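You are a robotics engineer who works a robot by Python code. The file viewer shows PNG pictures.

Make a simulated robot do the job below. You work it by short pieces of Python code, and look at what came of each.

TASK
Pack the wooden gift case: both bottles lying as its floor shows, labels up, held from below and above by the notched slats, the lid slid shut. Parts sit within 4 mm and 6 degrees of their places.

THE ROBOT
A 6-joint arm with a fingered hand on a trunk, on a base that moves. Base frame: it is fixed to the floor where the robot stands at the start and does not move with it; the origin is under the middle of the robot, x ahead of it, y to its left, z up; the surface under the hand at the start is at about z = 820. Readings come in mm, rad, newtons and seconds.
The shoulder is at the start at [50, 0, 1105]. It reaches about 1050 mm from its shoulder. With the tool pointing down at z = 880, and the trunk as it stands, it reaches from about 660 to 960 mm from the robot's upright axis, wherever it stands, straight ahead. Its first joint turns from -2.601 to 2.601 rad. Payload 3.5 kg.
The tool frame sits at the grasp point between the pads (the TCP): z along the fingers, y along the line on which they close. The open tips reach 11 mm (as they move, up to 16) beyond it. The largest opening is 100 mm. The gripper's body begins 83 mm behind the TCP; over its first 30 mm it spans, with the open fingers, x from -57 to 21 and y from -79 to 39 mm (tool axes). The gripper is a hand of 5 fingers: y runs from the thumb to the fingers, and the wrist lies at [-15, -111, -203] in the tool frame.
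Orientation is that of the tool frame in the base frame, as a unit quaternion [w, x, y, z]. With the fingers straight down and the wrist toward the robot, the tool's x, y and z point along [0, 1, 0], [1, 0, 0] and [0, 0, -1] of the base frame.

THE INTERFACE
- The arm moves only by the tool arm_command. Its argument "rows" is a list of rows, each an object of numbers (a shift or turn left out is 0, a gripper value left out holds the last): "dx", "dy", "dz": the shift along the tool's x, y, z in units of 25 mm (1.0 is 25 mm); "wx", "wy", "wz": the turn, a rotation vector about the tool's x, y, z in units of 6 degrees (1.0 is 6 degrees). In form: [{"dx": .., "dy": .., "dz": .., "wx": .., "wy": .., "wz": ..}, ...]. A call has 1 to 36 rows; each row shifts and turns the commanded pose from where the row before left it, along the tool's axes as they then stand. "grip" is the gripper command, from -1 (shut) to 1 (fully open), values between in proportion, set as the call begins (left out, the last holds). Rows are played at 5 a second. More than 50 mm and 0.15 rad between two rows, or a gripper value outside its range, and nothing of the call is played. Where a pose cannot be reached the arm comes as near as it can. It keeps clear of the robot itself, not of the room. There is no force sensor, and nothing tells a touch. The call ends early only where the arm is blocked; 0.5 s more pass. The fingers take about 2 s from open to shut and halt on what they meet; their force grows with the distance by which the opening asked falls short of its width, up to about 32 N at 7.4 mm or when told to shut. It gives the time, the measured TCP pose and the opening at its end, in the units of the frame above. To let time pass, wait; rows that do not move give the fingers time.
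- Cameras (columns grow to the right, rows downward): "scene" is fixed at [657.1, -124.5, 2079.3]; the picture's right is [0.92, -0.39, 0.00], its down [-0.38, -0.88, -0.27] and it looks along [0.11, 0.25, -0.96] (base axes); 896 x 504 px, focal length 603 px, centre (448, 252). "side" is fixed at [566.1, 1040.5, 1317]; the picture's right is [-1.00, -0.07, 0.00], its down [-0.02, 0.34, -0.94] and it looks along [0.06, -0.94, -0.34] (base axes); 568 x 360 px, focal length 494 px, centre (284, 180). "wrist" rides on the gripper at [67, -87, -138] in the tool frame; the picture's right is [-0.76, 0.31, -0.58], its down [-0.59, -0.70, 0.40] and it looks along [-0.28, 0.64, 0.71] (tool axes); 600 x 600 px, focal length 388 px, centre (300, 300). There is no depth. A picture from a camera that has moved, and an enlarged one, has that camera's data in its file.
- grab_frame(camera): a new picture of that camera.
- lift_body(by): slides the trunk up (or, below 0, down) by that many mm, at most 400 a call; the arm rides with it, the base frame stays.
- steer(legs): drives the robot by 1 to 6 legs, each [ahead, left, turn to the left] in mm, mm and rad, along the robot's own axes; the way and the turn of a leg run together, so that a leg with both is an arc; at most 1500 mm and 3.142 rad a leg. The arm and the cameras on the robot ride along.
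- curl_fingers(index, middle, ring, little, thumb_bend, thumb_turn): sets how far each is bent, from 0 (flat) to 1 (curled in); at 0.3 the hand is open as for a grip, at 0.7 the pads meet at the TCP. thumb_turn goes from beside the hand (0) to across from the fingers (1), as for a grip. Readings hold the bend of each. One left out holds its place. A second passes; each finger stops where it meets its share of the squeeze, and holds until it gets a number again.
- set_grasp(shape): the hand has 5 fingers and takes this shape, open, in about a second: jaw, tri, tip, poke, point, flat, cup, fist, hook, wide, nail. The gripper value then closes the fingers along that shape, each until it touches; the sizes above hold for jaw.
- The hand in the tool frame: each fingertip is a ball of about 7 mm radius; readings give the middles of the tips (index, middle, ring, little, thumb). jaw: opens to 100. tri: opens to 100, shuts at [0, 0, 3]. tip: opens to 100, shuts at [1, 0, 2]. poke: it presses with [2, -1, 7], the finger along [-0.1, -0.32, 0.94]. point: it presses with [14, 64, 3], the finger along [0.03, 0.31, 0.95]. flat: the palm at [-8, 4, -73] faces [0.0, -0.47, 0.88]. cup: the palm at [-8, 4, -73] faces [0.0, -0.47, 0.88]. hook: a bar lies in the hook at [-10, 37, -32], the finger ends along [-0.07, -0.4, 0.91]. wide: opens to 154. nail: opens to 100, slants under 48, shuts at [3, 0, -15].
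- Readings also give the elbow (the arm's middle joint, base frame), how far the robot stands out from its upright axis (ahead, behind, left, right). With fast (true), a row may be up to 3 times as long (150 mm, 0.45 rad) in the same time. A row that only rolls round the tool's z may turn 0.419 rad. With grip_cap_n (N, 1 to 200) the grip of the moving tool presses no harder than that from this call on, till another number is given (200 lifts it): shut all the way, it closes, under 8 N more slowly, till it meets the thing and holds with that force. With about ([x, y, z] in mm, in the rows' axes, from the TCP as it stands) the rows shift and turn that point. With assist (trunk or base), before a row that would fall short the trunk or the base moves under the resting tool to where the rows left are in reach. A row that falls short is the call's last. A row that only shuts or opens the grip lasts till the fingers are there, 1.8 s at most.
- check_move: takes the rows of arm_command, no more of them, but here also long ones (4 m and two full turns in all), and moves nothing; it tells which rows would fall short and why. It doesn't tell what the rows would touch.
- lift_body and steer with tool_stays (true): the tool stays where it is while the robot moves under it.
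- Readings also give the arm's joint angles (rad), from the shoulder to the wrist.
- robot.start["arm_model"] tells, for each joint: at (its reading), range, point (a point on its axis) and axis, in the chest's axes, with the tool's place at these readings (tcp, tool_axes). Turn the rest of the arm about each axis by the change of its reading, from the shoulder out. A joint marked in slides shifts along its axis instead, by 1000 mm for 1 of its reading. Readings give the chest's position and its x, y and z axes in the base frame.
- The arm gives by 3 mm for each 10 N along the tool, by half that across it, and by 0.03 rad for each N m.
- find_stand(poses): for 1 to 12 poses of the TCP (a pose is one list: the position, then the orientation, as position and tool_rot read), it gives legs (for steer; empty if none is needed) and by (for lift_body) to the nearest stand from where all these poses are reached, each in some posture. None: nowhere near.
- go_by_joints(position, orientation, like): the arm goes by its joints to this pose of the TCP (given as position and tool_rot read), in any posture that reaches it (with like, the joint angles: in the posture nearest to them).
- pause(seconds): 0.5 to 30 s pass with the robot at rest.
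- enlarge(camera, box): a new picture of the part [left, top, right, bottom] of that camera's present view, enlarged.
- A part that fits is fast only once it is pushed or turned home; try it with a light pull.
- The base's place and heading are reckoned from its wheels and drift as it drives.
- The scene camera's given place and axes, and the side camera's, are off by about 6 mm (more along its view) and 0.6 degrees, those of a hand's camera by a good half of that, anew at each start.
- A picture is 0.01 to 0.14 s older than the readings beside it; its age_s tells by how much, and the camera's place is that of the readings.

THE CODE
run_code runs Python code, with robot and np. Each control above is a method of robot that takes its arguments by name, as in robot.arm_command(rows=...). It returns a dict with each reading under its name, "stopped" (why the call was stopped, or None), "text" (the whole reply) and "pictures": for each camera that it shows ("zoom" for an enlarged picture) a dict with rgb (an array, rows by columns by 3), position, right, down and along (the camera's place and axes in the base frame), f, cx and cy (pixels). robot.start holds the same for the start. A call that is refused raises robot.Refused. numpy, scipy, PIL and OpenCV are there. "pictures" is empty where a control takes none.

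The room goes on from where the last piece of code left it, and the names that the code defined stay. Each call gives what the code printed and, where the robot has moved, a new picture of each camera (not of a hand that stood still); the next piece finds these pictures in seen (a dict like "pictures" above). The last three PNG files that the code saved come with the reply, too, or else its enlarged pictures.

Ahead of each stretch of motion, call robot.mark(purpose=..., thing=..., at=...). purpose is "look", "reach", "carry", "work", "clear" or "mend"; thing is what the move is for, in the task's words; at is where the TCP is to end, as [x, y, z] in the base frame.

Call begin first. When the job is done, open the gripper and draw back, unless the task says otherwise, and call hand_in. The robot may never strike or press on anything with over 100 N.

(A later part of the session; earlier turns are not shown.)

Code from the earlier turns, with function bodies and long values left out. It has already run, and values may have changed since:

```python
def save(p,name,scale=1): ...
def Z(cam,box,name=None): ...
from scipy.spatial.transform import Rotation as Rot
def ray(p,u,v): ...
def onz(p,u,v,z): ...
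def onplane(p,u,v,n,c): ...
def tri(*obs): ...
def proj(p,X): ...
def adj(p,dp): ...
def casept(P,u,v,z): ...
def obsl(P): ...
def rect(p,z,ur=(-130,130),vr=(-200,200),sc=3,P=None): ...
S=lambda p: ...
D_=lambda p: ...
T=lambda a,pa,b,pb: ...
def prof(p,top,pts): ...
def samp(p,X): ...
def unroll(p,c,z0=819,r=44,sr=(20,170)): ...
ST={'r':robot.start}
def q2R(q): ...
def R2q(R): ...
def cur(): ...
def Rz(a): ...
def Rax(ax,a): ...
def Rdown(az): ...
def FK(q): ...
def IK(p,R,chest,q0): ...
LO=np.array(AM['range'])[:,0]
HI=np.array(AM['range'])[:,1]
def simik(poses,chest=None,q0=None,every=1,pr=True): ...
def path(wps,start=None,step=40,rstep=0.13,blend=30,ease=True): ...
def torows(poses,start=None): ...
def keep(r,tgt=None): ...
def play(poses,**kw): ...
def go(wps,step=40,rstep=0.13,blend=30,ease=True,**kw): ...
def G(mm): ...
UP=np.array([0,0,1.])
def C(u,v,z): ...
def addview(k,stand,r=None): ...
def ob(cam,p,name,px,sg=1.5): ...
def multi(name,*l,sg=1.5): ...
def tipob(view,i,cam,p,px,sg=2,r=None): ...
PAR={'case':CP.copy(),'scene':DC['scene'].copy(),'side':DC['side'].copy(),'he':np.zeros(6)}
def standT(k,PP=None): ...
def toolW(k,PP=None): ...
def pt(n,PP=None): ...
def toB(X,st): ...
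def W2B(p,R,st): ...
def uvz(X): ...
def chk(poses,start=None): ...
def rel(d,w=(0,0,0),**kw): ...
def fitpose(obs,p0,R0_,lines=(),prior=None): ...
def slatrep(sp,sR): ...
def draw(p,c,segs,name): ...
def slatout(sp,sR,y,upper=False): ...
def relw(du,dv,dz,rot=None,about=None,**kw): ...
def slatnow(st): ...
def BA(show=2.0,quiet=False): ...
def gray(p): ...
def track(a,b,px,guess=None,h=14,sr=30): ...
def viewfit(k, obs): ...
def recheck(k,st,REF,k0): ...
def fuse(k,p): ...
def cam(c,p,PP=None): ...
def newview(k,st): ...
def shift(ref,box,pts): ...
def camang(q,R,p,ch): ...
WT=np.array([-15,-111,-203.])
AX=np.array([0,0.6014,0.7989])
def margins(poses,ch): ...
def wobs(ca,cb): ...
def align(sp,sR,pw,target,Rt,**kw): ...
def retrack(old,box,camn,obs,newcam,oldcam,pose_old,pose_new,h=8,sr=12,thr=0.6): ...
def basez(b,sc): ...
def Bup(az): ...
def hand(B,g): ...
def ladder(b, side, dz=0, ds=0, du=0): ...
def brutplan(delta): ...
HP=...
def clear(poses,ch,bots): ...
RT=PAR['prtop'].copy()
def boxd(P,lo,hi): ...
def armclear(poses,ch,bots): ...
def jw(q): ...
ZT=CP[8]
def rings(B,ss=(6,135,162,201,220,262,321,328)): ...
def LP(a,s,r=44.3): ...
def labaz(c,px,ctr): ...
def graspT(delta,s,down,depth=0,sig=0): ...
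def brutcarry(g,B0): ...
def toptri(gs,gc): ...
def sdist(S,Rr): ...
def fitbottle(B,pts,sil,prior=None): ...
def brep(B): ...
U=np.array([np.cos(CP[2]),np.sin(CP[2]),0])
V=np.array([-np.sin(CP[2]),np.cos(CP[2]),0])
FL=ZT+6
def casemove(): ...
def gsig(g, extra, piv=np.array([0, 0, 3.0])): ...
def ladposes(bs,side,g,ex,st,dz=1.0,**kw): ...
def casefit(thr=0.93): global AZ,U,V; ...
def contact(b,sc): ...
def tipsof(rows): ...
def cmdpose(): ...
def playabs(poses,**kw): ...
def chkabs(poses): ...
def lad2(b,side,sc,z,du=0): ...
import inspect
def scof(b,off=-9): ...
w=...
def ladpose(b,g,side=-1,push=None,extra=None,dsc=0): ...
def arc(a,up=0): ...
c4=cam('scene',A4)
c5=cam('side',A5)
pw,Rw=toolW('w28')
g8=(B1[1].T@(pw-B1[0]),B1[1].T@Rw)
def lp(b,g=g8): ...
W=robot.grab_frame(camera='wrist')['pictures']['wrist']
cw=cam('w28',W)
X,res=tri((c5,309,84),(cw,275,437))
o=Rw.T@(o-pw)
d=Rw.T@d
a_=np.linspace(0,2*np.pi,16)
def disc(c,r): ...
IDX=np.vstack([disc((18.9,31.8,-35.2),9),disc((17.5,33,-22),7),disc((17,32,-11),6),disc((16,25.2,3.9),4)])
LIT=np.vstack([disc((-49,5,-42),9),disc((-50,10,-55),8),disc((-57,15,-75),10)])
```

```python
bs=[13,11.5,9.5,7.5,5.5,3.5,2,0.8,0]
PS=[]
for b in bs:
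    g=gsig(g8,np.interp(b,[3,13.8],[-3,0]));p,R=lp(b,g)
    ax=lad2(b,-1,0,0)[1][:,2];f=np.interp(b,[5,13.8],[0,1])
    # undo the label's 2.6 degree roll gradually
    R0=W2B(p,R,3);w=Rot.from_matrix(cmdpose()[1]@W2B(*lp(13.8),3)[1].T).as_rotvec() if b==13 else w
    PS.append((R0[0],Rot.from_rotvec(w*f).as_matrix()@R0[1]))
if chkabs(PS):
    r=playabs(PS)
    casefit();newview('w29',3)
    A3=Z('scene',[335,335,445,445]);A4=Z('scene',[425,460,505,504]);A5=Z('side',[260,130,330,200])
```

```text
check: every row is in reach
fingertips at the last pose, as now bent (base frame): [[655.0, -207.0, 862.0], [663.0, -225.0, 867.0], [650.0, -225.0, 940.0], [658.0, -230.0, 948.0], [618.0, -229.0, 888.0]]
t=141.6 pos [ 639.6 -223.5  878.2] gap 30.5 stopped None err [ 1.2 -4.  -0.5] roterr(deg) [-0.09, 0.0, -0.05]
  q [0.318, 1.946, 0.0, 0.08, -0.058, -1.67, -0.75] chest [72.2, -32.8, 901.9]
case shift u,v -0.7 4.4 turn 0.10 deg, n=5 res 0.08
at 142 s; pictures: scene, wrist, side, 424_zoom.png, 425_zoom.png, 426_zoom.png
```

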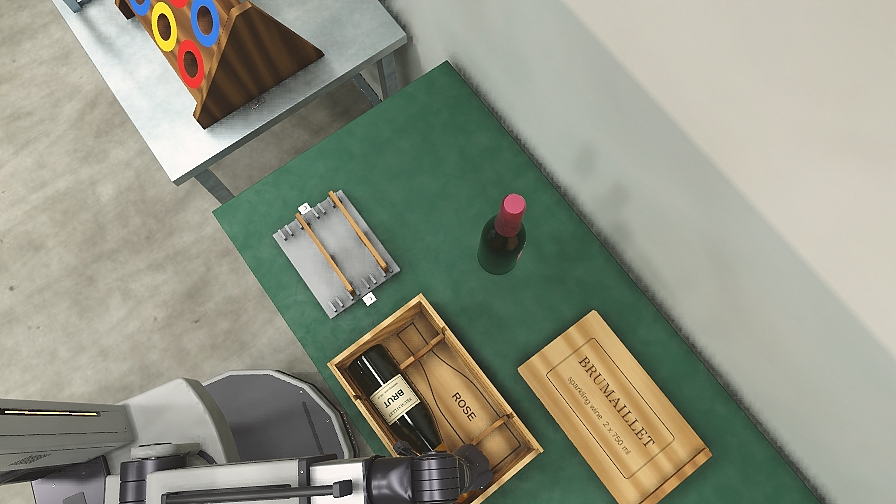

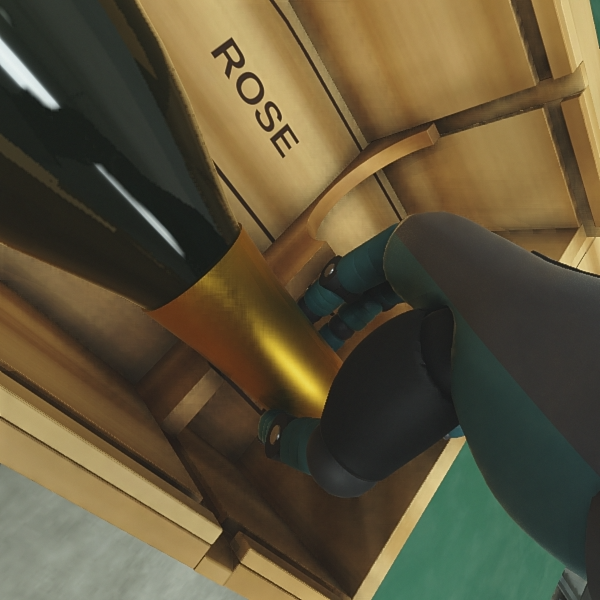

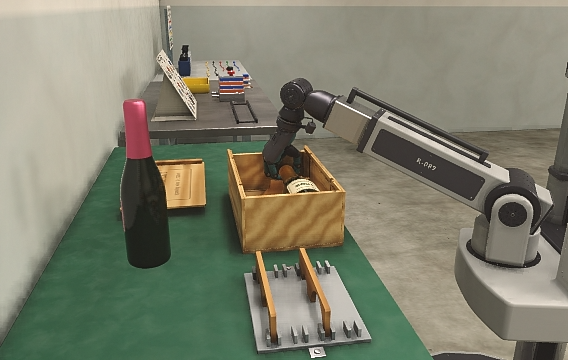

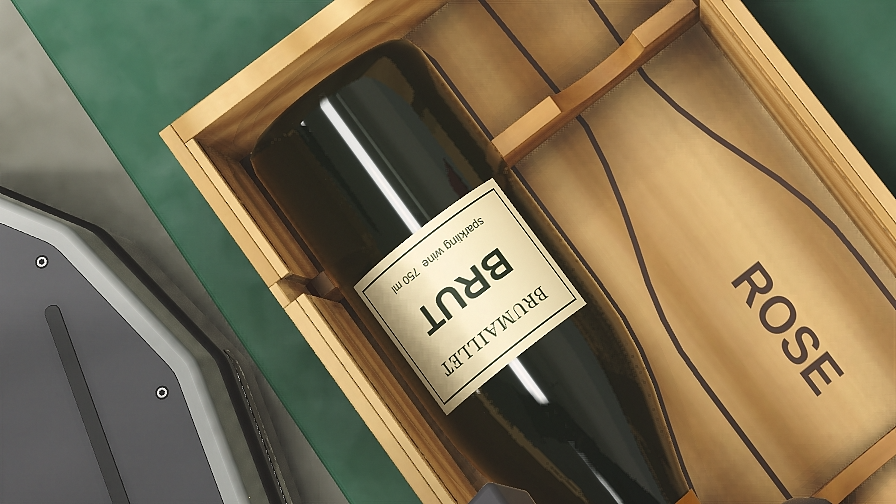

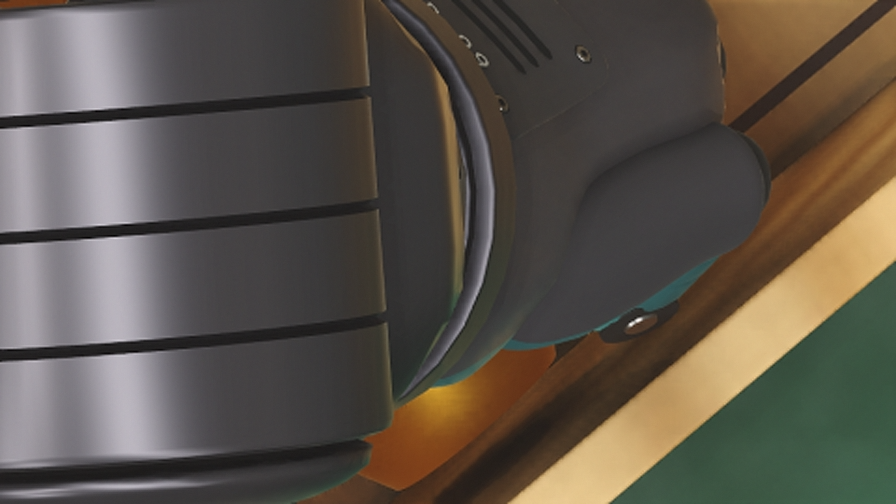

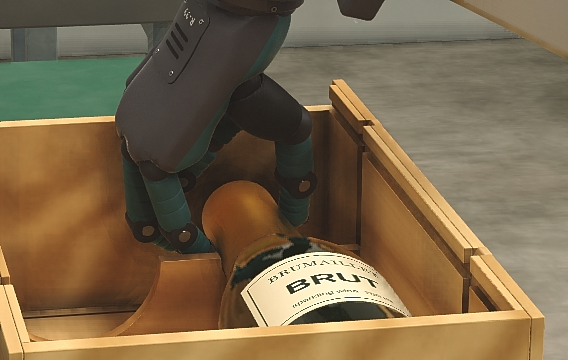

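```python
c3=cam('scene',A3);c4=cam('scene',A4);c5=cam('side',A5)
pw,Rw=toolW('w29')
gx=gsig(g8,-3)
B0=(pw-Rw@gx[1].T@gx[0],Rw@gx[1].T);brep(B0)
pts=[(c3,np.array([494,178.]),LP(-55,73.5)),(c3,np.array([353,284.]),LP(55,73.5)),(c3,np.array([586,304.]),LP(-55,138.2)),(c3,np.array([446,415.]),LP(55,138.2)),(c5,np.array([240,293.]),LP(-55,138.2))]
for c,px,X in pts: print(px,proj(c,B0[0]+B0[1]@np.array(X)))
sil=[(c3,p) for p in [(400,39),(320,76),(251,160),(470,115),(295,240),(690,490)]]+[(c4,p) for p in [(553,358),(480,428),(398,490)]]+[(c5,p) for p in [(240,181),(202,215),(219,315),(300,236)]]
B1=fitbottle(B0,pts,sil);brep(B1)
g9=(B1[1].T@(pw-B1[0]),B1[1].T@Rw);print(np.round(g9[0],1))
box=[np.array([C(a,b_,z) for a,b_ in [(-99.5,-172),(99.5,-172),(99.5,172),(-99.5,172),(-99.5,-172)]]) for z in (932,946.9,FL)]
draw(A3,c3,rings(B1,(0,6,135,162))+box[1:],'a.png');draw(A5,c5,rings(B1)+box[:1],'c.png')
```

```text
base [-48.1 162.4 878.7] top [ -48.8 -165.6  879. ] label dir(u,v,z) [0.003, 0.001, 1.0]
[494. 178.] [497.5 175.4]
[353. 284.] [356.9 284.2]
[586. 304.] [590.5 301. ]
[446. 415.] [449.2 412.5]
[240. 293.] [236.6 295.9]
res mm [-0.5 -0.2  0.   1.5  0.3 -0.7  0.1  0.1  0.   0.1 -0.2  2.8 -0.4 -0.2  2.1 -0.6  0.1 -0.2  0.7  0.1  0.6  1.2 -1.5]
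base [-50.3 162.5 879.4] top [ -48.7 -165.4  880.1] label dir(u,v,z) [-0.011, 0.002, 1.0]
[ -1.2   0.2 290.8]
at 142 s; pictures: a.png, c.png
```

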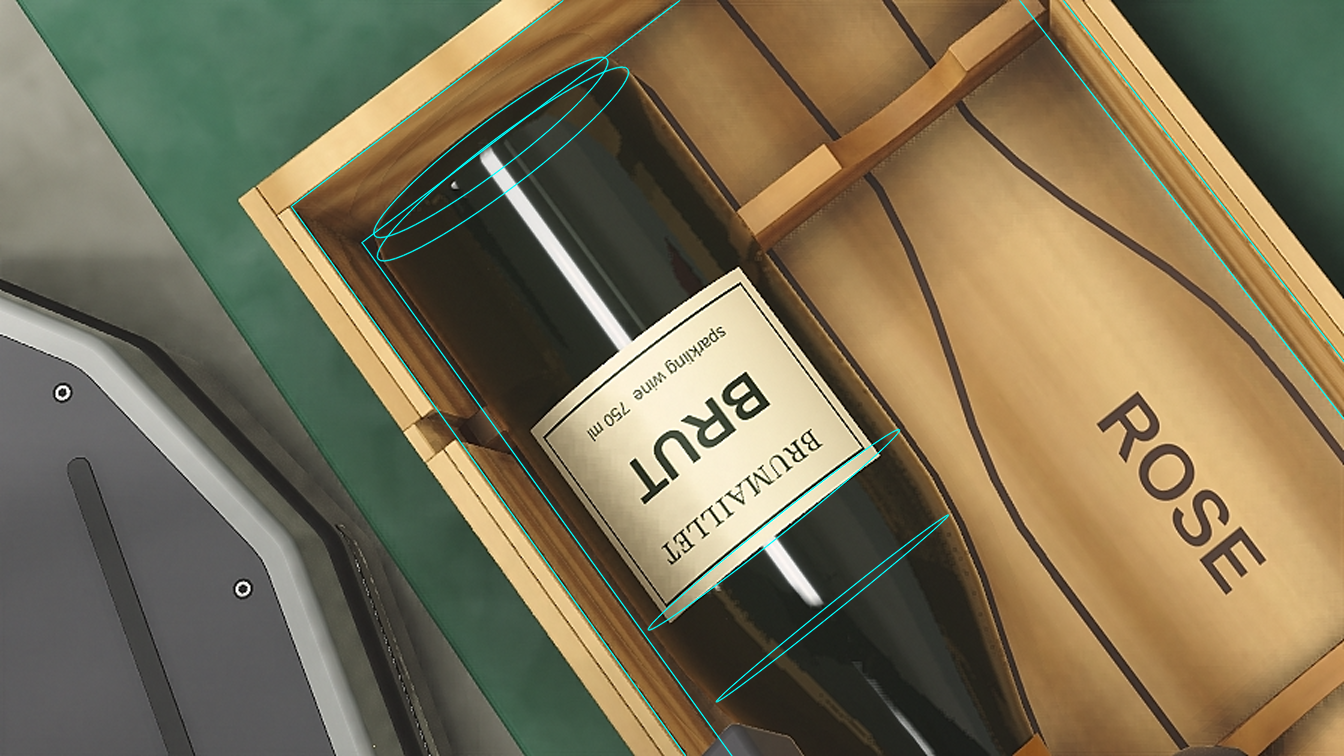

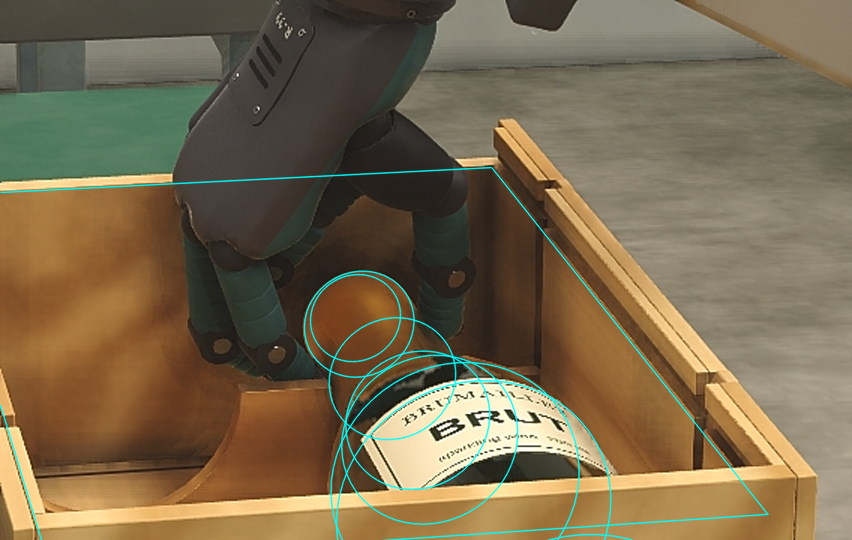

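```python
def ontool(c,px,x=0):
    o,d=ray(c,*px);o=Rw.T@(o-pw);d=Rw.T@d;return o+d*(x-o[0])/d[0]
for nm,px in [('thumb mcp outer',(312,120)),('thumb mcp outer2',(300,100)),('thumb base',(262,75)),('thumb ip outer',(318,182)),('thumb tip outer',(308,215))]: print(nm,ontool(c5,px,-2))
print('mid pip outer',ontool(c5,(125,220),-10),'mcp',ontool(c5,(116,125),-15))
print('RT',RT,uvz(np.r_[RT[:2],0]),'AX',AX,'WT',WT)
R1=Z('scene',[462,185,552,285]);R2=Z('side',[100,90,200,275])
for d in (15,-15):
    g=graspT(d,290,False);e=hand(lad2(0,1,0,51.6),g);print(d,'tool z',e[1][:,2]@U,e[1][:,2]@V,e[1][2,2],'tool y.U',e[1][:,1]@U,uvz(e[0]))
```

```text
thumb mcp outer [ -2.  -55.7 -45.8]
thumb mcp outer2 [ -2.  -54.5 -60.6]
thumb base [ -2.  -42.4 -85.6]
thumb ip outer [ -2.  -44.7  -8.7]
thumb tip outer [ -2.  -32.3   7.2]
mid pip outer [-10.   53.7 -42. ] mcp [-15.   34.5 -93.2]
RT [ 902.6  152.2 1149.6] [302.1 169.9   0. ] AX [0.  0.6 0.8] WT [ -15. -111. -203.]
15 tool z 0.25881904510252074 -4.140156553439791e-18 -0.9659258262890683 tool y.U 0.9659258262890683 [ 50.4 127.7 879.3]
-15 tool z -0.25881904510252074 4.140156553439791e-18 -0.9659258262890683 tool y.U 0.9659258262890683 [ 50.4 127.7 878.5]
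at 142 s; pictures: 428_zoom.png, 429_zoom.png
```

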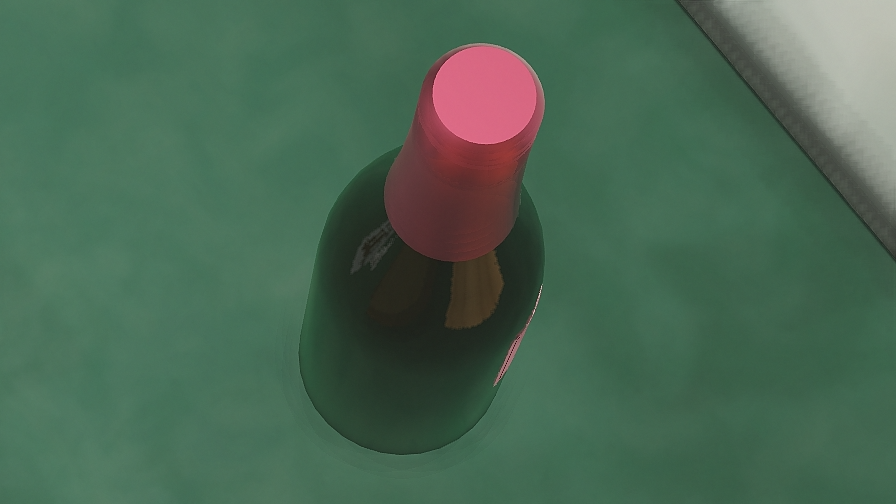

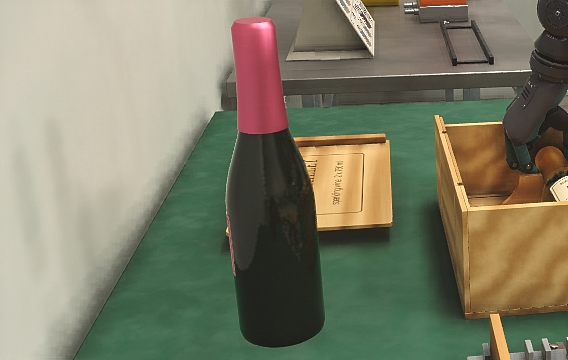

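```python
cz=cam('scene',Z('scene',[320,325,420,410]));p5,R5=toolW('w25')
def ont(px,x):
    o,d=ray(cz,*px);o=R5.T@(o-p5);d=R5.T@d;return o+d*(x-o[0])/d[0]
for nm,px,x,r in [('mid pip',(547,48),-20,31),('mid dip',(503,148),-11,26),('idx pip',(497,75),0,25),('thumb ip',(242,160),-8,32),('thumb mcp',(197,52),0,40),('thumb tip',(278,245),1,26),('little pip',(418,24),-49,30)]:
    a=ont(px,x);b=ont((px[0]+r,px[1]),x);print(nm,a,'r',np.linalg.norm(a-b).round(1))
```

```text
mid pip [-20.   47.1 -31.6] r 7.9
mid dip [-11.   33.1  -9.7] r 6.6
idx pip [  0.   32.8 -33.1] r 6.5
thumb ip [ -8.  -33.2 -16.6] r 8.1
thumb mcp [  0.  -44.1 -50. ] r 10.4
thumb tip [  1.  -26.6   4.1] r 6.6
little pip [-49.   17.1 -31.9] r 7.4
at 142 s; pictures: 430_zoom.png
```

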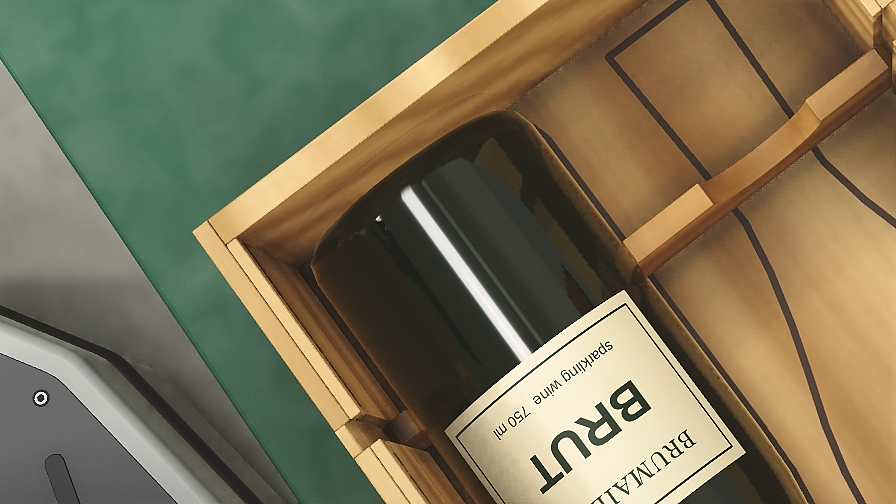

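```python
R1=Z('scene',[505,230,535,270]);R2=Z('side',[112,190,140,240])
ang=np.radians(np.arange(0,360,1))
def stand_ch(u,v,z): # chest position (world) for a shoulder at case u,v
    return C(u,v,z)-[50.6,0,0]
gR=graspT(13,291,False,depth=1.5)
BR=(np.r_[RT[:2],ZT],Bup(-14))
pick=[(hand(BR,gR)[0]-hand(BR,gR)[1][:,2]*k+UP*h,hand(BR,gR)[1]) for k,h in [(70,20),(0,0),(0,0),(0,100)]]
print('wrist',[uvz(p+R@WT) for p,R in pick])
for z in (1000,1100,1180):
  for u in (-420,-440):
    for v in (-100,-50,0,50):
        m=margins(pick,stand_ch(u,v,z));print(z,u,v,'r',m[:,0].round(0),'pitch',m[:,1].max().round(0),'cam',m[:,2].min().round(0))
```

```text
wrist [array([ 435.3,  -93.9, 1117.3]), array([ 382.8,  -47.6, 1097.3]), array([ 382.8,  -47.6, 1097.3]), array([ 382.8,  -47.6, 1197.3])]
1000 -420 -100 r [863. 810. 810. 828.] pitch 101.0 cam 79.0
1000 -420 -50 r [864. 809. 809. 827.] pitch 104.0 cam 77.0
1000 -420 0 r [868. 810. 810. 828.] pitch 108.0 cam 75.0
1000 -420 50 r [875. 815. 815. 832.] pitch 111.0 cam 73.0
1000 -440 -100 r [883. 830. 830. 848.] pitch 101.0 cam 79.0
1000 -440 -50 r [884. 829. 829. 846.] pitch 104.0 cam 77.0
1000 -440 0 r [888. 830. 830. 847.] pitch 108.0 cam 75.0
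1000 -440 50 r [895. 834. 834. 852.] pitch 111.0 cam 73.0
1100 -420 -100 r [855. 805. 805. 810.] pitch 101.0 cam 73.0
1100 -420 -50 r [857. 803. 803. 809.] pitch 104.0 cam 71.0
1100 -420 0 r [861. 804. 804. 810.] pitch 108.0 cam 69.0
1100 -420 50 r [867. 809. 809. 815.] pitch 111.0 cam 68.0
1100 -440 -100 r [875. 824. 824. 830.] pitch 101.0 cam 73.0
1100 -440 -50 r [877. 823. 823. 829.] pitch 104.0 cam 71.0
1100 -440 0 r [880. 824. 824. 830.] pitch 108.0 cam 70.0
1100 -440 50 r [887. 829. 829. 834.] pitch 111.0 cam 68.0
1180 -420 -100 r [858. 809. 809. 805.] pitch 101.0 cam 69.0
1180 -420 -50 r [859. 807. 807. 803.] pitch 104.0 cam 67.0
1180 -420 0 r [863. 808. 808. 804.] pitch 108.0 cam 65.0
1180 -420 50 r [870. 813. 813. 809.] pitch 111.0 cam 63.0
1180 -440 -100 r [878. 829. 829. 825.] pitch 101.0 cam 69.0
1180 -440 -50 r [879. 827. 827. 823.] pitch 104.0 cam 67.0
1180 -440 0 r [883. 828. 828. 824.] pitch 108.0 cam 65.0
1180 -440 50 r [889. 833. 833. 829.] pitch 111.0 cam 63.0
at 142 s; pictures: 431_zoom.png, 432_zoom.png
```

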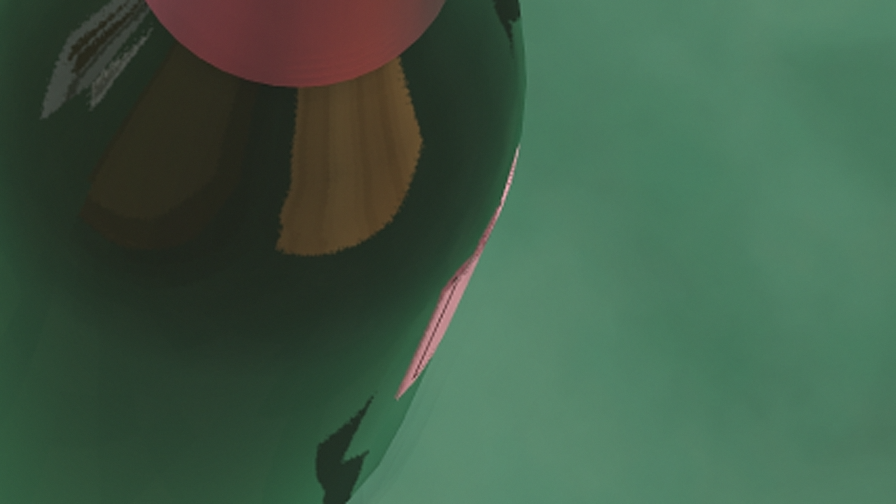

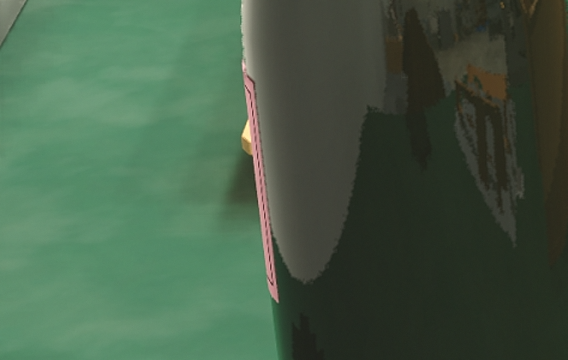

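```python
r1=cam('scene',R1);r2=cam('side',R2)
RA=Z('scene',[462,185,552,285]);RB=Z('side',[100,90,200,275]);ra=cam('scene',RA);rb=cam('side',RB)
pts=[(r1,np.array([443,291.]),LP(-55,138.2)),(r1,np.array([396,400.]),LP(-55,73.5)),(r2,np.array([255,79.]),LP(55,138.2)),(r2,np.array([279,303.]),LP(55,73.5)),(ra,np.array([484,95.]),(0,0,328))]
sil=[(r1,(526,80)),(r1,(380,465)),(r2,(241,20)),(r2,(278,350)),(ra,(299,355)),(ra,(400,455)),(ra,(325,220)),(rb,(324,300)),(rb,(317,220))]
BRf=fitbottle(BR,pts,sil,prior=[50,50,1,.002,.002,.5]);brep(BRf);print('label az',np.degrees(np.arctan2(BRf[1][1,0],BRf[1][0,0])),BRf[0])
S=Z('scene',[150,330,420,504]);cs=cam('scene',S)
ctr=np.array([75.3-1.1,-32.5-1])
segs=[np.array([[ctr[0]+312*np.cos(t),ctr[1]+312*np.sin(t),z] for t in ang]) for z in (50,250)]+[np.array([C(-146,v,ZT) for v in(-200,500)])]
draw(S,cs,segs,'a.png')
```

```text
res mm [ 0.4  0.2  0.3 -0.  -0.9  0.8 -0.4 -0.3 -0.4  0.   0.7 -0.   0.4 -0.7 -0.6 -0.4  0.2 -0.  -0.4]
base [301.3 169.1 821.8] top [ 301.4  169.  1149.8] label dir(u,v,z) [0.885, -0.466, -0.0]
label az -13.316468304045904 [902.1 151.2 821.8]
at 142 s; pictures: a.png
```

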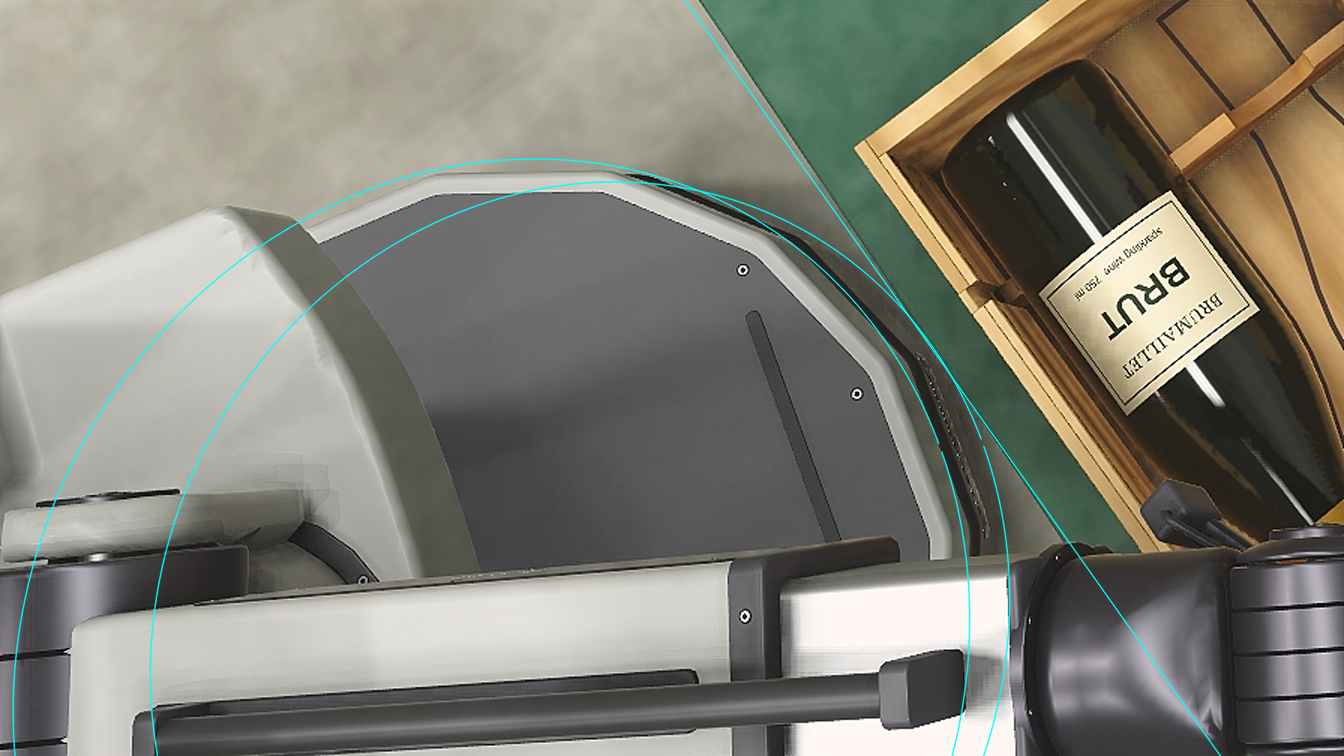

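```python
BR=(np.r_[BRf[0][:2],ZT],Bup(-13.3))
gR=graspT(13,293,False,depth=1.5)
lay=[hand(lad2(90,1,35,140),gR)]+[hand(lad2(b,1,scof(b),basez(b,scof(b))),gR) for b in (90,75,60,45,30,15,0)]
lay.append((lay[-1][0]-lay[-1][1][:,2]*120,lay[-1][1]))
print('wrist',[uvz(p+R@WT).round(0).tolist() for p,R in lay])
for z in (950,1100):
  for u in (-560,-600,-640):
    for v in (-150,-50,50,150):
        m=margins(lay,stand_ch(u,v,z));print(z,u,v,'r',m[:,0].min().round(0),m[:,0].max().round(0),'pitch',m[:,1].max().round(0),'cam',m[:,2].min().round(0))
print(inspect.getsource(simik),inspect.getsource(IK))
```

```text
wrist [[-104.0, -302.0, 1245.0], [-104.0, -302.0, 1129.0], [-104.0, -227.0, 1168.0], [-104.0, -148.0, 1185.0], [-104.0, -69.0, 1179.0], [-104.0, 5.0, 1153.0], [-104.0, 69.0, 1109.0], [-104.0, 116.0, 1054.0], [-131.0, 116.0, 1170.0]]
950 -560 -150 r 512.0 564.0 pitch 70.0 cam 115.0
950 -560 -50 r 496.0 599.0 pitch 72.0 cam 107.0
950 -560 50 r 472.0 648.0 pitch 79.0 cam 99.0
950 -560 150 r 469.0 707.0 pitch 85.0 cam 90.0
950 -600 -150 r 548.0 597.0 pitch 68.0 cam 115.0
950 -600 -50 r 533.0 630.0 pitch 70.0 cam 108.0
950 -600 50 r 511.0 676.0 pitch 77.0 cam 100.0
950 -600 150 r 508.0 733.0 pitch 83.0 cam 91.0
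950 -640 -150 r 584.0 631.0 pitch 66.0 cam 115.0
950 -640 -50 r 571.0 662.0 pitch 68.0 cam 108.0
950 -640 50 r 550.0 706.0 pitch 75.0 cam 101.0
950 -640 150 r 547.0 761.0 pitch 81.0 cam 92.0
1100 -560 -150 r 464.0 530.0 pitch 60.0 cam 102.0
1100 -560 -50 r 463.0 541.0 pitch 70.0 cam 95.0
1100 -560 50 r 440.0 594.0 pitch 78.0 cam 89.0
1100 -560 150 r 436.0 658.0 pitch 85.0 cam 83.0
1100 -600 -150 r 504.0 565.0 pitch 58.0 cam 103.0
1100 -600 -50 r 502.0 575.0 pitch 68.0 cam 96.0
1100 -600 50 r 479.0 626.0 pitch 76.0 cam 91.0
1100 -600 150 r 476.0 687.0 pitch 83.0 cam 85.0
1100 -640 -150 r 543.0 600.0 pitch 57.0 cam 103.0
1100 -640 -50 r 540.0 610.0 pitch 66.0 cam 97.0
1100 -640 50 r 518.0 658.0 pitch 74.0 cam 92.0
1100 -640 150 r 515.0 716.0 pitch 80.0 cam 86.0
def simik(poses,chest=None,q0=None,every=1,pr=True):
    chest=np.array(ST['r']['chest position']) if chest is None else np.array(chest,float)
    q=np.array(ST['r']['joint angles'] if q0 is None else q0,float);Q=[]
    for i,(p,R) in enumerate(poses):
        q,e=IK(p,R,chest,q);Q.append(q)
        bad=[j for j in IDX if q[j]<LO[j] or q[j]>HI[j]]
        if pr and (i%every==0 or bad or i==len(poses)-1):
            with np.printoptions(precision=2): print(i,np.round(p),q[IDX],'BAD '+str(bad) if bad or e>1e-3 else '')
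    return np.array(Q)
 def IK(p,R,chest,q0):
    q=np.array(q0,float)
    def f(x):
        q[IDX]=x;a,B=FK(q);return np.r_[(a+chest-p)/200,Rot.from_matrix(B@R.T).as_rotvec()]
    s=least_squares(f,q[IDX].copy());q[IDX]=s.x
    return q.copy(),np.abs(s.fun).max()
at 142 s; pictures: none, as the robot has not moved
```

```python
pg,Rg=hand(BR,gR)
cp=cmdpose();Rs,ts=standT(3);Vb=Rs.T@V;Ub=Rs.T@U
rel0=(cp[0]-Vb*3.5,cp[1])
dirn=-cp[1][:,2];print('retreat dir',dirn@Ub,dirn@Vb,dirn[2])
ret=[(rel0[0]+dirn*k,cp[1]) for k in (30,110)]
chP=stand_ch(-412,-20,1100);ch0=np.array(ST['r']['chest position'])+ts
shift=chP-ch0;print('base shift',shift)
st=(Rs@ret[-1][0]+ts+shift,Rs@cp[1])
print('start',uvz(st[0]))
pre=(pg-V*75+UP*25+U*5,Rg)
pp=path([pre,(pg,Rg)],start=st,step=40)
Q=simik(pp,chP,every=2);print(margins(pp,chP)[::2].round(0))
print(LO,HI)
```

```text
retreat dir 0.4213795661572772 0.2671018318613869 0.8666578751972409
base shift [ 137.  -178.8  198.1]
start [  85.4 -306.2 1172.3]
Traceback (most recent call last):
  File "code120", line 12, in <module>
    Q=simik(pp,chP,every=2);print(margins(pp,chP)[::2].round(0))
  File "code12", line 37, in simik
    q,e=IK(p,R,chest,q);Q.append(q)
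        ~~^^^^^^^^^^^^^
  File "code12", line 30, in IK
    s=least_squares(f,q[IDX].copy());q[IDX]=s.x
                      ~^^^^^
IndexError: arrays used as indices must be of integer (or boolean) type
at 142 s; pictures: scene, wrist, side
```

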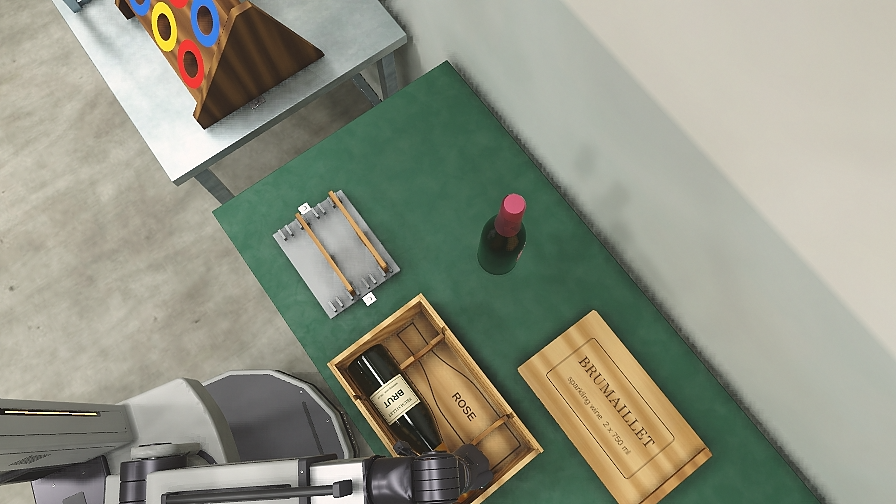

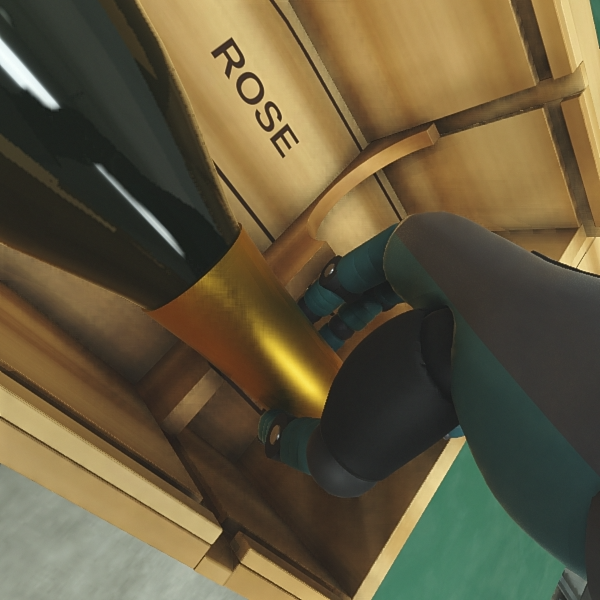

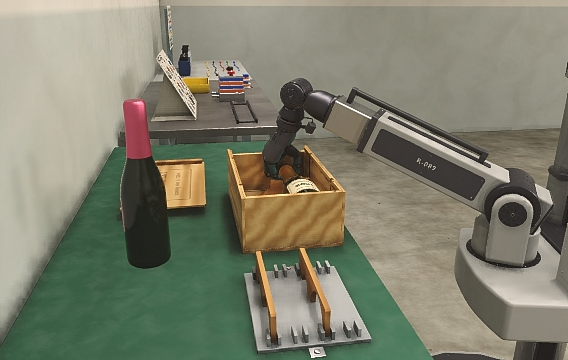

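```python
IDX=[0,1,3,4,5,6]
import types,builtins
used=set()
def names(co):
    import dis
    s={i.argval for i in dis.get_instructions(co) if i.opname=='LOAD_GLOBAL'}
    for c in co.co_consts:
        if isinstance(c,types.CodeType): s|=names(c)
    return s
for k,v in list(globals().items()):
    if isinstance(v,types.FunctionType) and v.__code__.co_filename.startswith('code'):
        used|={n for n in names(v.__code__) if n in globals() and not callable(globals()[n]) and not isinstance(globals()[n],types.ModuleType)}
print(sorted(used))
Qs=simik(pp,chP,every=2);print(margins(pp,chP)[::2].round(0))
print(LO,HI)
```

```text
['AM', 'AX', 'AZ', 'B1', 'BT', 'BZ', 'CP', 'CP0', 'CREF', 'DC', 'FL', 'HI', 'HP', 'IDX', 'INT', 'LB', 'LO', 'LOG', 'MP', 'MR', 'NP', 'OBS', 'PAR', 'PP_', 'PROF', 'R0', 'R5', 'Rw', 'S', 'SH', 'SL', 'ST', 'TIPS', 'T_', 'U', 'UP', 'V', 'VIEWS', 'WT', 'ZT', 'a1', 'a2', 'a3', 'a4', 'a5', 'a_', 'ax_', 'ch', 'cp', 'cz', 'dn', 'e4', 'lat', 'p5', 'piv', 'pw', 'robot', 'y2', 'y3', 'z4', 'z9']
0 [ 816. -348. 1171.] [ 0.21  2.07  0.15 -0.04 -1.84 -0.65] 
2 [ 832. -286. 1167.] [ 0.18  2.03  0.19  0.16 -1.96 -0.54] 
4 [ 848. -225. 1162.] [ 0.14  1.98  0.22  0.38 -2.03 -0.42] BAD [5]
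5 [ 856. -194. 1160.] [ 0.13  1.95  0.23  0.5  -2.06 -0.35] BAD [5]
6 [ 864. -164. 1158.] [ 0.11  1.91  0.24  0.62 -2.07 -0.29] BAD [5]
7 [ 872. -133. 1155.] [ 0.09  1.88  0.25  0.75 -2.07 -0.22] BAD [5]
8 [ 880. -102. 1153.] [ 0.06  1.84  0.26  0.87 -2.06 -0.17] BAD [5]
9 [ 888.  -72. 1151.] [ 0.04  1.8   0.27  0.99 -2.05 -0.11] BAD [5]
10 [ 896.  -41. 1148.] [ 0.01  1.76  0.29  1.11 -2.03 -0.07] BAD [5]
12 [ 912.   20. 1144.] [-0.05  1.68  0.31  1.35 -1.97 -0.  ] 
14 [ 924.   82. 1137.] [-0.13  1.61  0.32  1.56 -1.91  0.03] 
16 [ 908.  140. 1119.] [-0.2   1.58  0.32  1.57 -1.83  0.  ] 
17 [ 904.  152. 1114.] [-0.22  1.57  0.32  1.57 -1.82 -0.  ] 
[[633. 105.  41.  28.]
 [668. 112.  42.  26.]
 [697. 117.  45.  23.]
 [723. 119.  50.  20.]
 [745. 118.  56.  15.]
 [765. 116.  61.  11.]
 [786. 113.  66.   6.]
 [805. 109.  69.   2.]
 [799. 105.  70.   0.]]
[-2.6  0.7  0.   0.  -2.9 -2.  -3. ] [2.6 2.4 0.  0.3 2.9 2.  3. ]
at 142 s; pictures: none, as the robot has not moved
```

```python
for k,v in list(globals().items()):
    if isinstance(v,types.FunctionType) and v.__code__.co_filename.startswith('code'):
        n=names(v.__code__)&{'R0','S','ch','cp','a_','B1','Rw','pw'}
        if n: print(k,n)
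def jway(a,b,chest,q0,n=6):
    qa,_=IK(*a,chest,q0);qs=simik(path([b],start=a,step=40),chest,qa,pr=False);qb=qs[-1]
    out=[]
    for t in np.arange(1,n)/n:
        p,R=FK(qa+(qb-qa)*t);out.append((p+chest,R))
    return out+[b]
jw=jway(st,pre,chP,ST['r']['joint angles'])
pp=path(jw+[(pg,Rg)],start=st,step=40)
Qs=simik(pp,chP,every=2);print(margins(pp,chP)[::2].round(0));print([uvz(p).round(0).tolist() for p,R in pp[::2]])
```

```text
T {'S'}
Rdown {'R0'}
pt {'cp'}
jw {'ch'}
arc {'B1'}
disc {'a_'}
ontool {'Rw', 'pw'}
0 [ 820. -347. 1167.] [ 0.21  2.06  0.15 -0.03 -1.81 -0.65] 
2 [ 851. -281. 1144.] [ 0.17  2.01  0.17  0.17 -1.82 -0.57] 
4 [ 875. -211. 1129.] [ 0.13  1.95  0.2   0.38 -1.84 -0.48] 
6 [ 891. -141. 1120.] [ 0.08  1.88  0.22  0.6  -1.85 -0.38] 
8 [ 902.  -76. 1118.] [ 0.03  1.82  0.24  0.82 -1.87 -0.29] 
10 [ 909.  -19. 1122.] [-0.01  1.75  0.27  1.04 -1.88 -0.2 ] 
12 [ 915.   28. 1129.] [-0.06  1.69  0.29  1.26 -1.89 -0.1 ] 
14 [ 924.   64. 1136.] [-0.1   1.63  0.32  1.48 -1.91 -0.01] 
16 [ 916.  116. 1127.] [-0.17  1.59  0.32  1.57 -1.86  0.01] 
18 [ 904.  152. 1114.] [-0.22  1.57  0.32  1.57 -1.82 -0.  ] 
[[630. 104.  42.  28.]
 [652. 105.  45.  25.]
 [675. 105.  49.  21.]
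 [700. 106.  52.  18.]
 [725. 107.  56.  14.]
 [749. 108.  60.  11.]
 [774. 109.  64.   7.]
 [798. 109.  67.   3.]
 [802. 107.  70.   1.]
 [797. 104.  71.  -0.]]
[[97.0, -292.0, 1167.0], [144.0, -237.0, 1144.0], [184.0, -175.0, 1129.0], [218.0, -112.0, 1120.0], [244.0, -51.0, 1118.0], [265.0, 2.0, 1122.0], [283.0, 46.0, 1129.0], [300.0, 80.0, 1136.0], [306.0, 132.0, 1127.0], [303.0, 169.0, 1114.0]]
at 142 s; pictures: none, as the robot has not moved
```

```python
R0=np.array([[0,1,0],[1,0,0],[0,0,-1.]]).T
Rt=Rax(Vb,-10)@cp[1]
if abs(Rt[:,2]@Ub)>abs(cp[1][:,2]@Ub): Rt=Rax(Vb,10)@cp[1]
ret=path([(rel0[0]+dirn*35,cp[1]),(rel0[0]+dirn*70+UP*35,Rt)],start=rel0,step=25,blend=15)
PS=[rel0]*3+ret
print(margins(PS,ST['r']['chest position'])[:,2].round(1))
if chkabs(PS):
    robot.mark(purpose='clear',thing='Brut bottle',at=[float(x) for x in PS[-1][0]])
    r=playabs(PS,grip=G(43))
    casefit()
    A3=Z('scene',[335,335,505,504])
```

```text
[44.4 44.4 44.4 44.  43.5 44.1 45.  45.8 46.1]
check: every row is in reach
fingertips at the last pose, as now bent (base frame): [[682.0, -184.0, 961.0], [689.0, -202.0, 966.0], [664.0, -206.0, 1037.0], [671.0, -211.0, 1046.0], [641.0, -207.0, 980.0]]
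t=144.4 pos [ 663.5 -198.1  974.9] gap 44.1 stopped None err [ 0.4 -0.6  0.3] roterr(deg) [-0.0, 0.08, 0.06]
  q [0.3, 2.101, 0.0, 0.103, 0.028, -1.679, -0.696] chest [72.0, -32.3, 901.9]
case shift u,v -0.7 4.4 turn 0.10 deg, n=5 res 0.08
at 144 s; pictures: scene, wrist, side, 449_zoom.png, 450_zoom.png, 451_zoom.png
```

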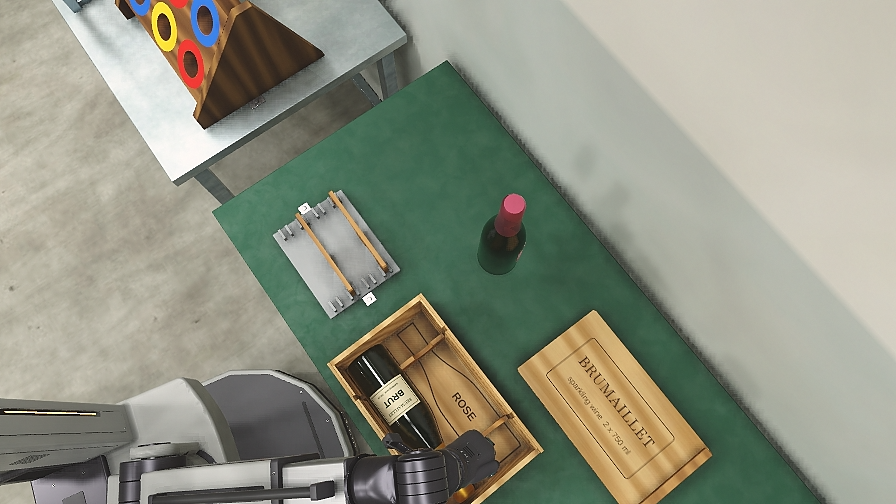

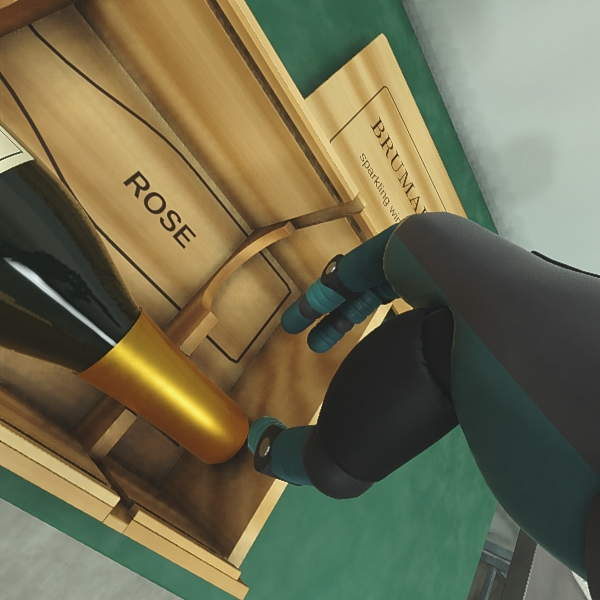

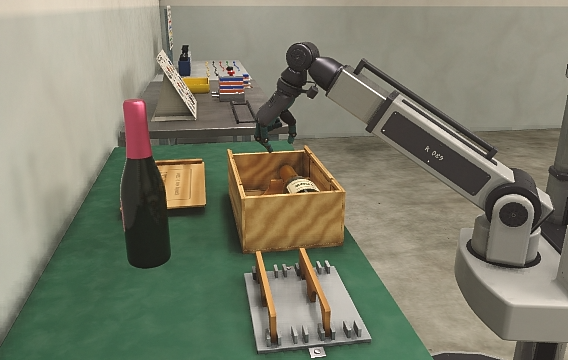

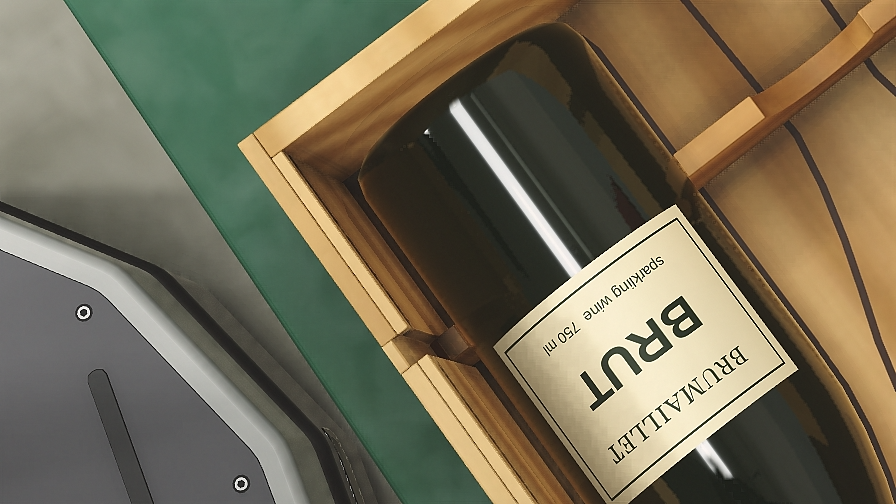

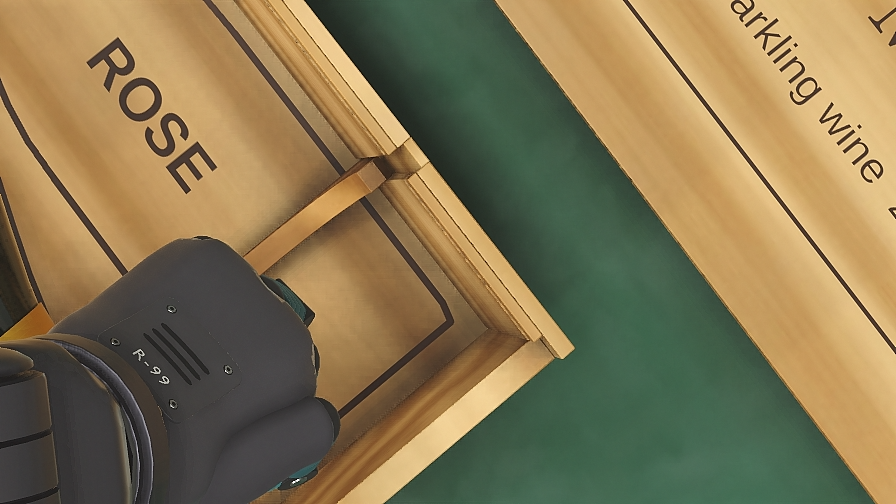

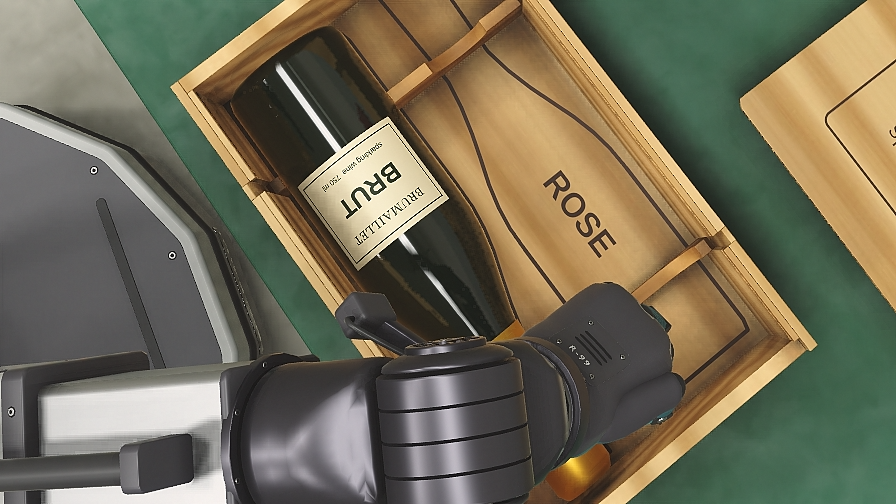

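```python
robot.mark(purpose='reach',thing='Rose bottle',at=[float(x) for x in pg])
r=keep(robot.lift_body(by=200))
r=keep(robot.steer(legs=[[137,-179,0]]));print(r['text'])
PAR['st4']=PAR['st3'].copy()
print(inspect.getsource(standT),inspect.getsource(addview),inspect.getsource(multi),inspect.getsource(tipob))
```

```text
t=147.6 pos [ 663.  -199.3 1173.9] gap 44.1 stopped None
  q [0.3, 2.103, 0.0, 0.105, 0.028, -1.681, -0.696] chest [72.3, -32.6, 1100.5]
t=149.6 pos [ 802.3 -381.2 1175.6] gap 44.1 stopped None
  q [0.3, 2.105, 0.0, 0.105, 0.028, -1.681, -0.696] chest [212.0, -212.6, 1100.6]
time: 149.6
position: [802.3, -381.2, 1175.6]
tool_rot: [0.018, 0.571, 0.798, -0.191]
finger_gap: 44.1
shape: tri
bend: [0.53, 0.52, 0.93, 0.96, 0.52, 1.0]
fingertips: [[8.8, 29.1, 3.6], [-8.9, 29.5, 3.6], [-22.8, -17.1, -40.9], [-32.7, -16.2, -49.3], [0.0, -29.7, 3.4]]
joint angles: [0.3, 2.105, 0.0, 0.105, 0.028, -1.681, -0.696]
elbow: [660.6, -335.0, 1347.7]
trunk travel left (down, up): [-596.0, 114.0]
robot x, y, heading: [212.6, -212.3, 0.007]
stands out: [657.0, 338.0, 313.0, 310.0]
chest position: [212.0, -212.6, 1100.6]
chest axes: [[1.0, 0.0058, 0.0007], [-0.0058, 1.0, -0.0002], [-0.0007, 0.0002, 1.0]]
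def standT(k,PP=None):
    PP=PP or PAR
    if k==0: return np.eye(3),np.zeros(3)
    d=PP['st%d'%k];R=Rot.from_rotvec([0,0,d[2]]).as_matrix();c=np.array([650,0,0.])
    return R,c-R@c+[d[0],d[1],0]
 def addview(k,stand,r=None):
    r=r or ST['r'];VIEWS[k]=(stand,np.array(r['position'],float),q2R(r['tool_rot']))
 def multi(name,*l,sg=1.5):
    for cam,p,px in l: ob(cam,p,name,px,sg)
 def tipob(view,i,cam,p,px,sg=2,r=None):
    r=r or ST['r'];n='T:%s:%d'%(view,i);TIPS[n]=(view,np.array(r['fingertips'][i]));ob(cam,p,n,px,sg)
at 150 s; pictures: scene, wrist, side
```

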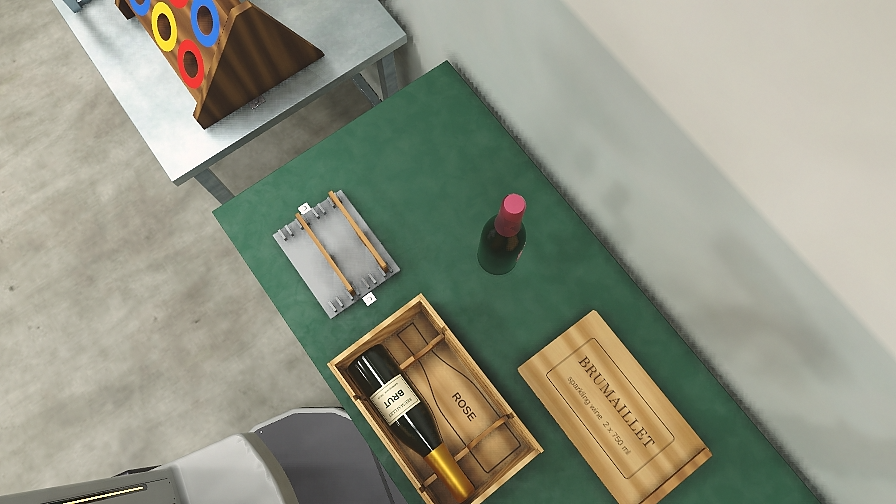

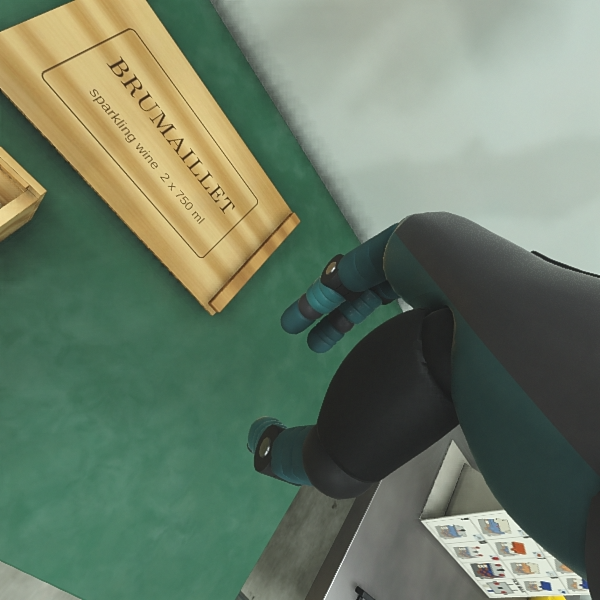

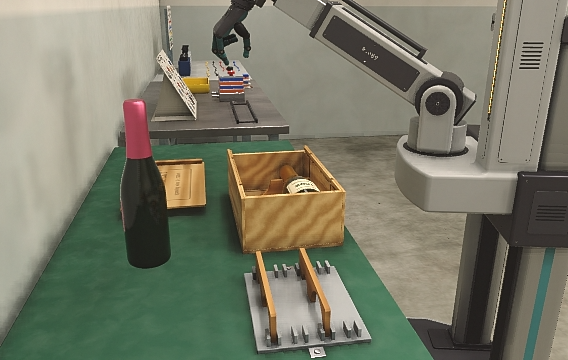

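```python
newview('w30',4)
L30=robot.grab_frame(camera='wrist')['pictures']['wrist']
L30a=Z('wrist',[170,180,330,340]);L30b=Z('wrist',[0,0,250,250])
LS=Z('side',[140,145,220,220])
```

```text
at 150 s; pictures: 458_zoom.png, 459_zoom.png, 460_zoom.png
```

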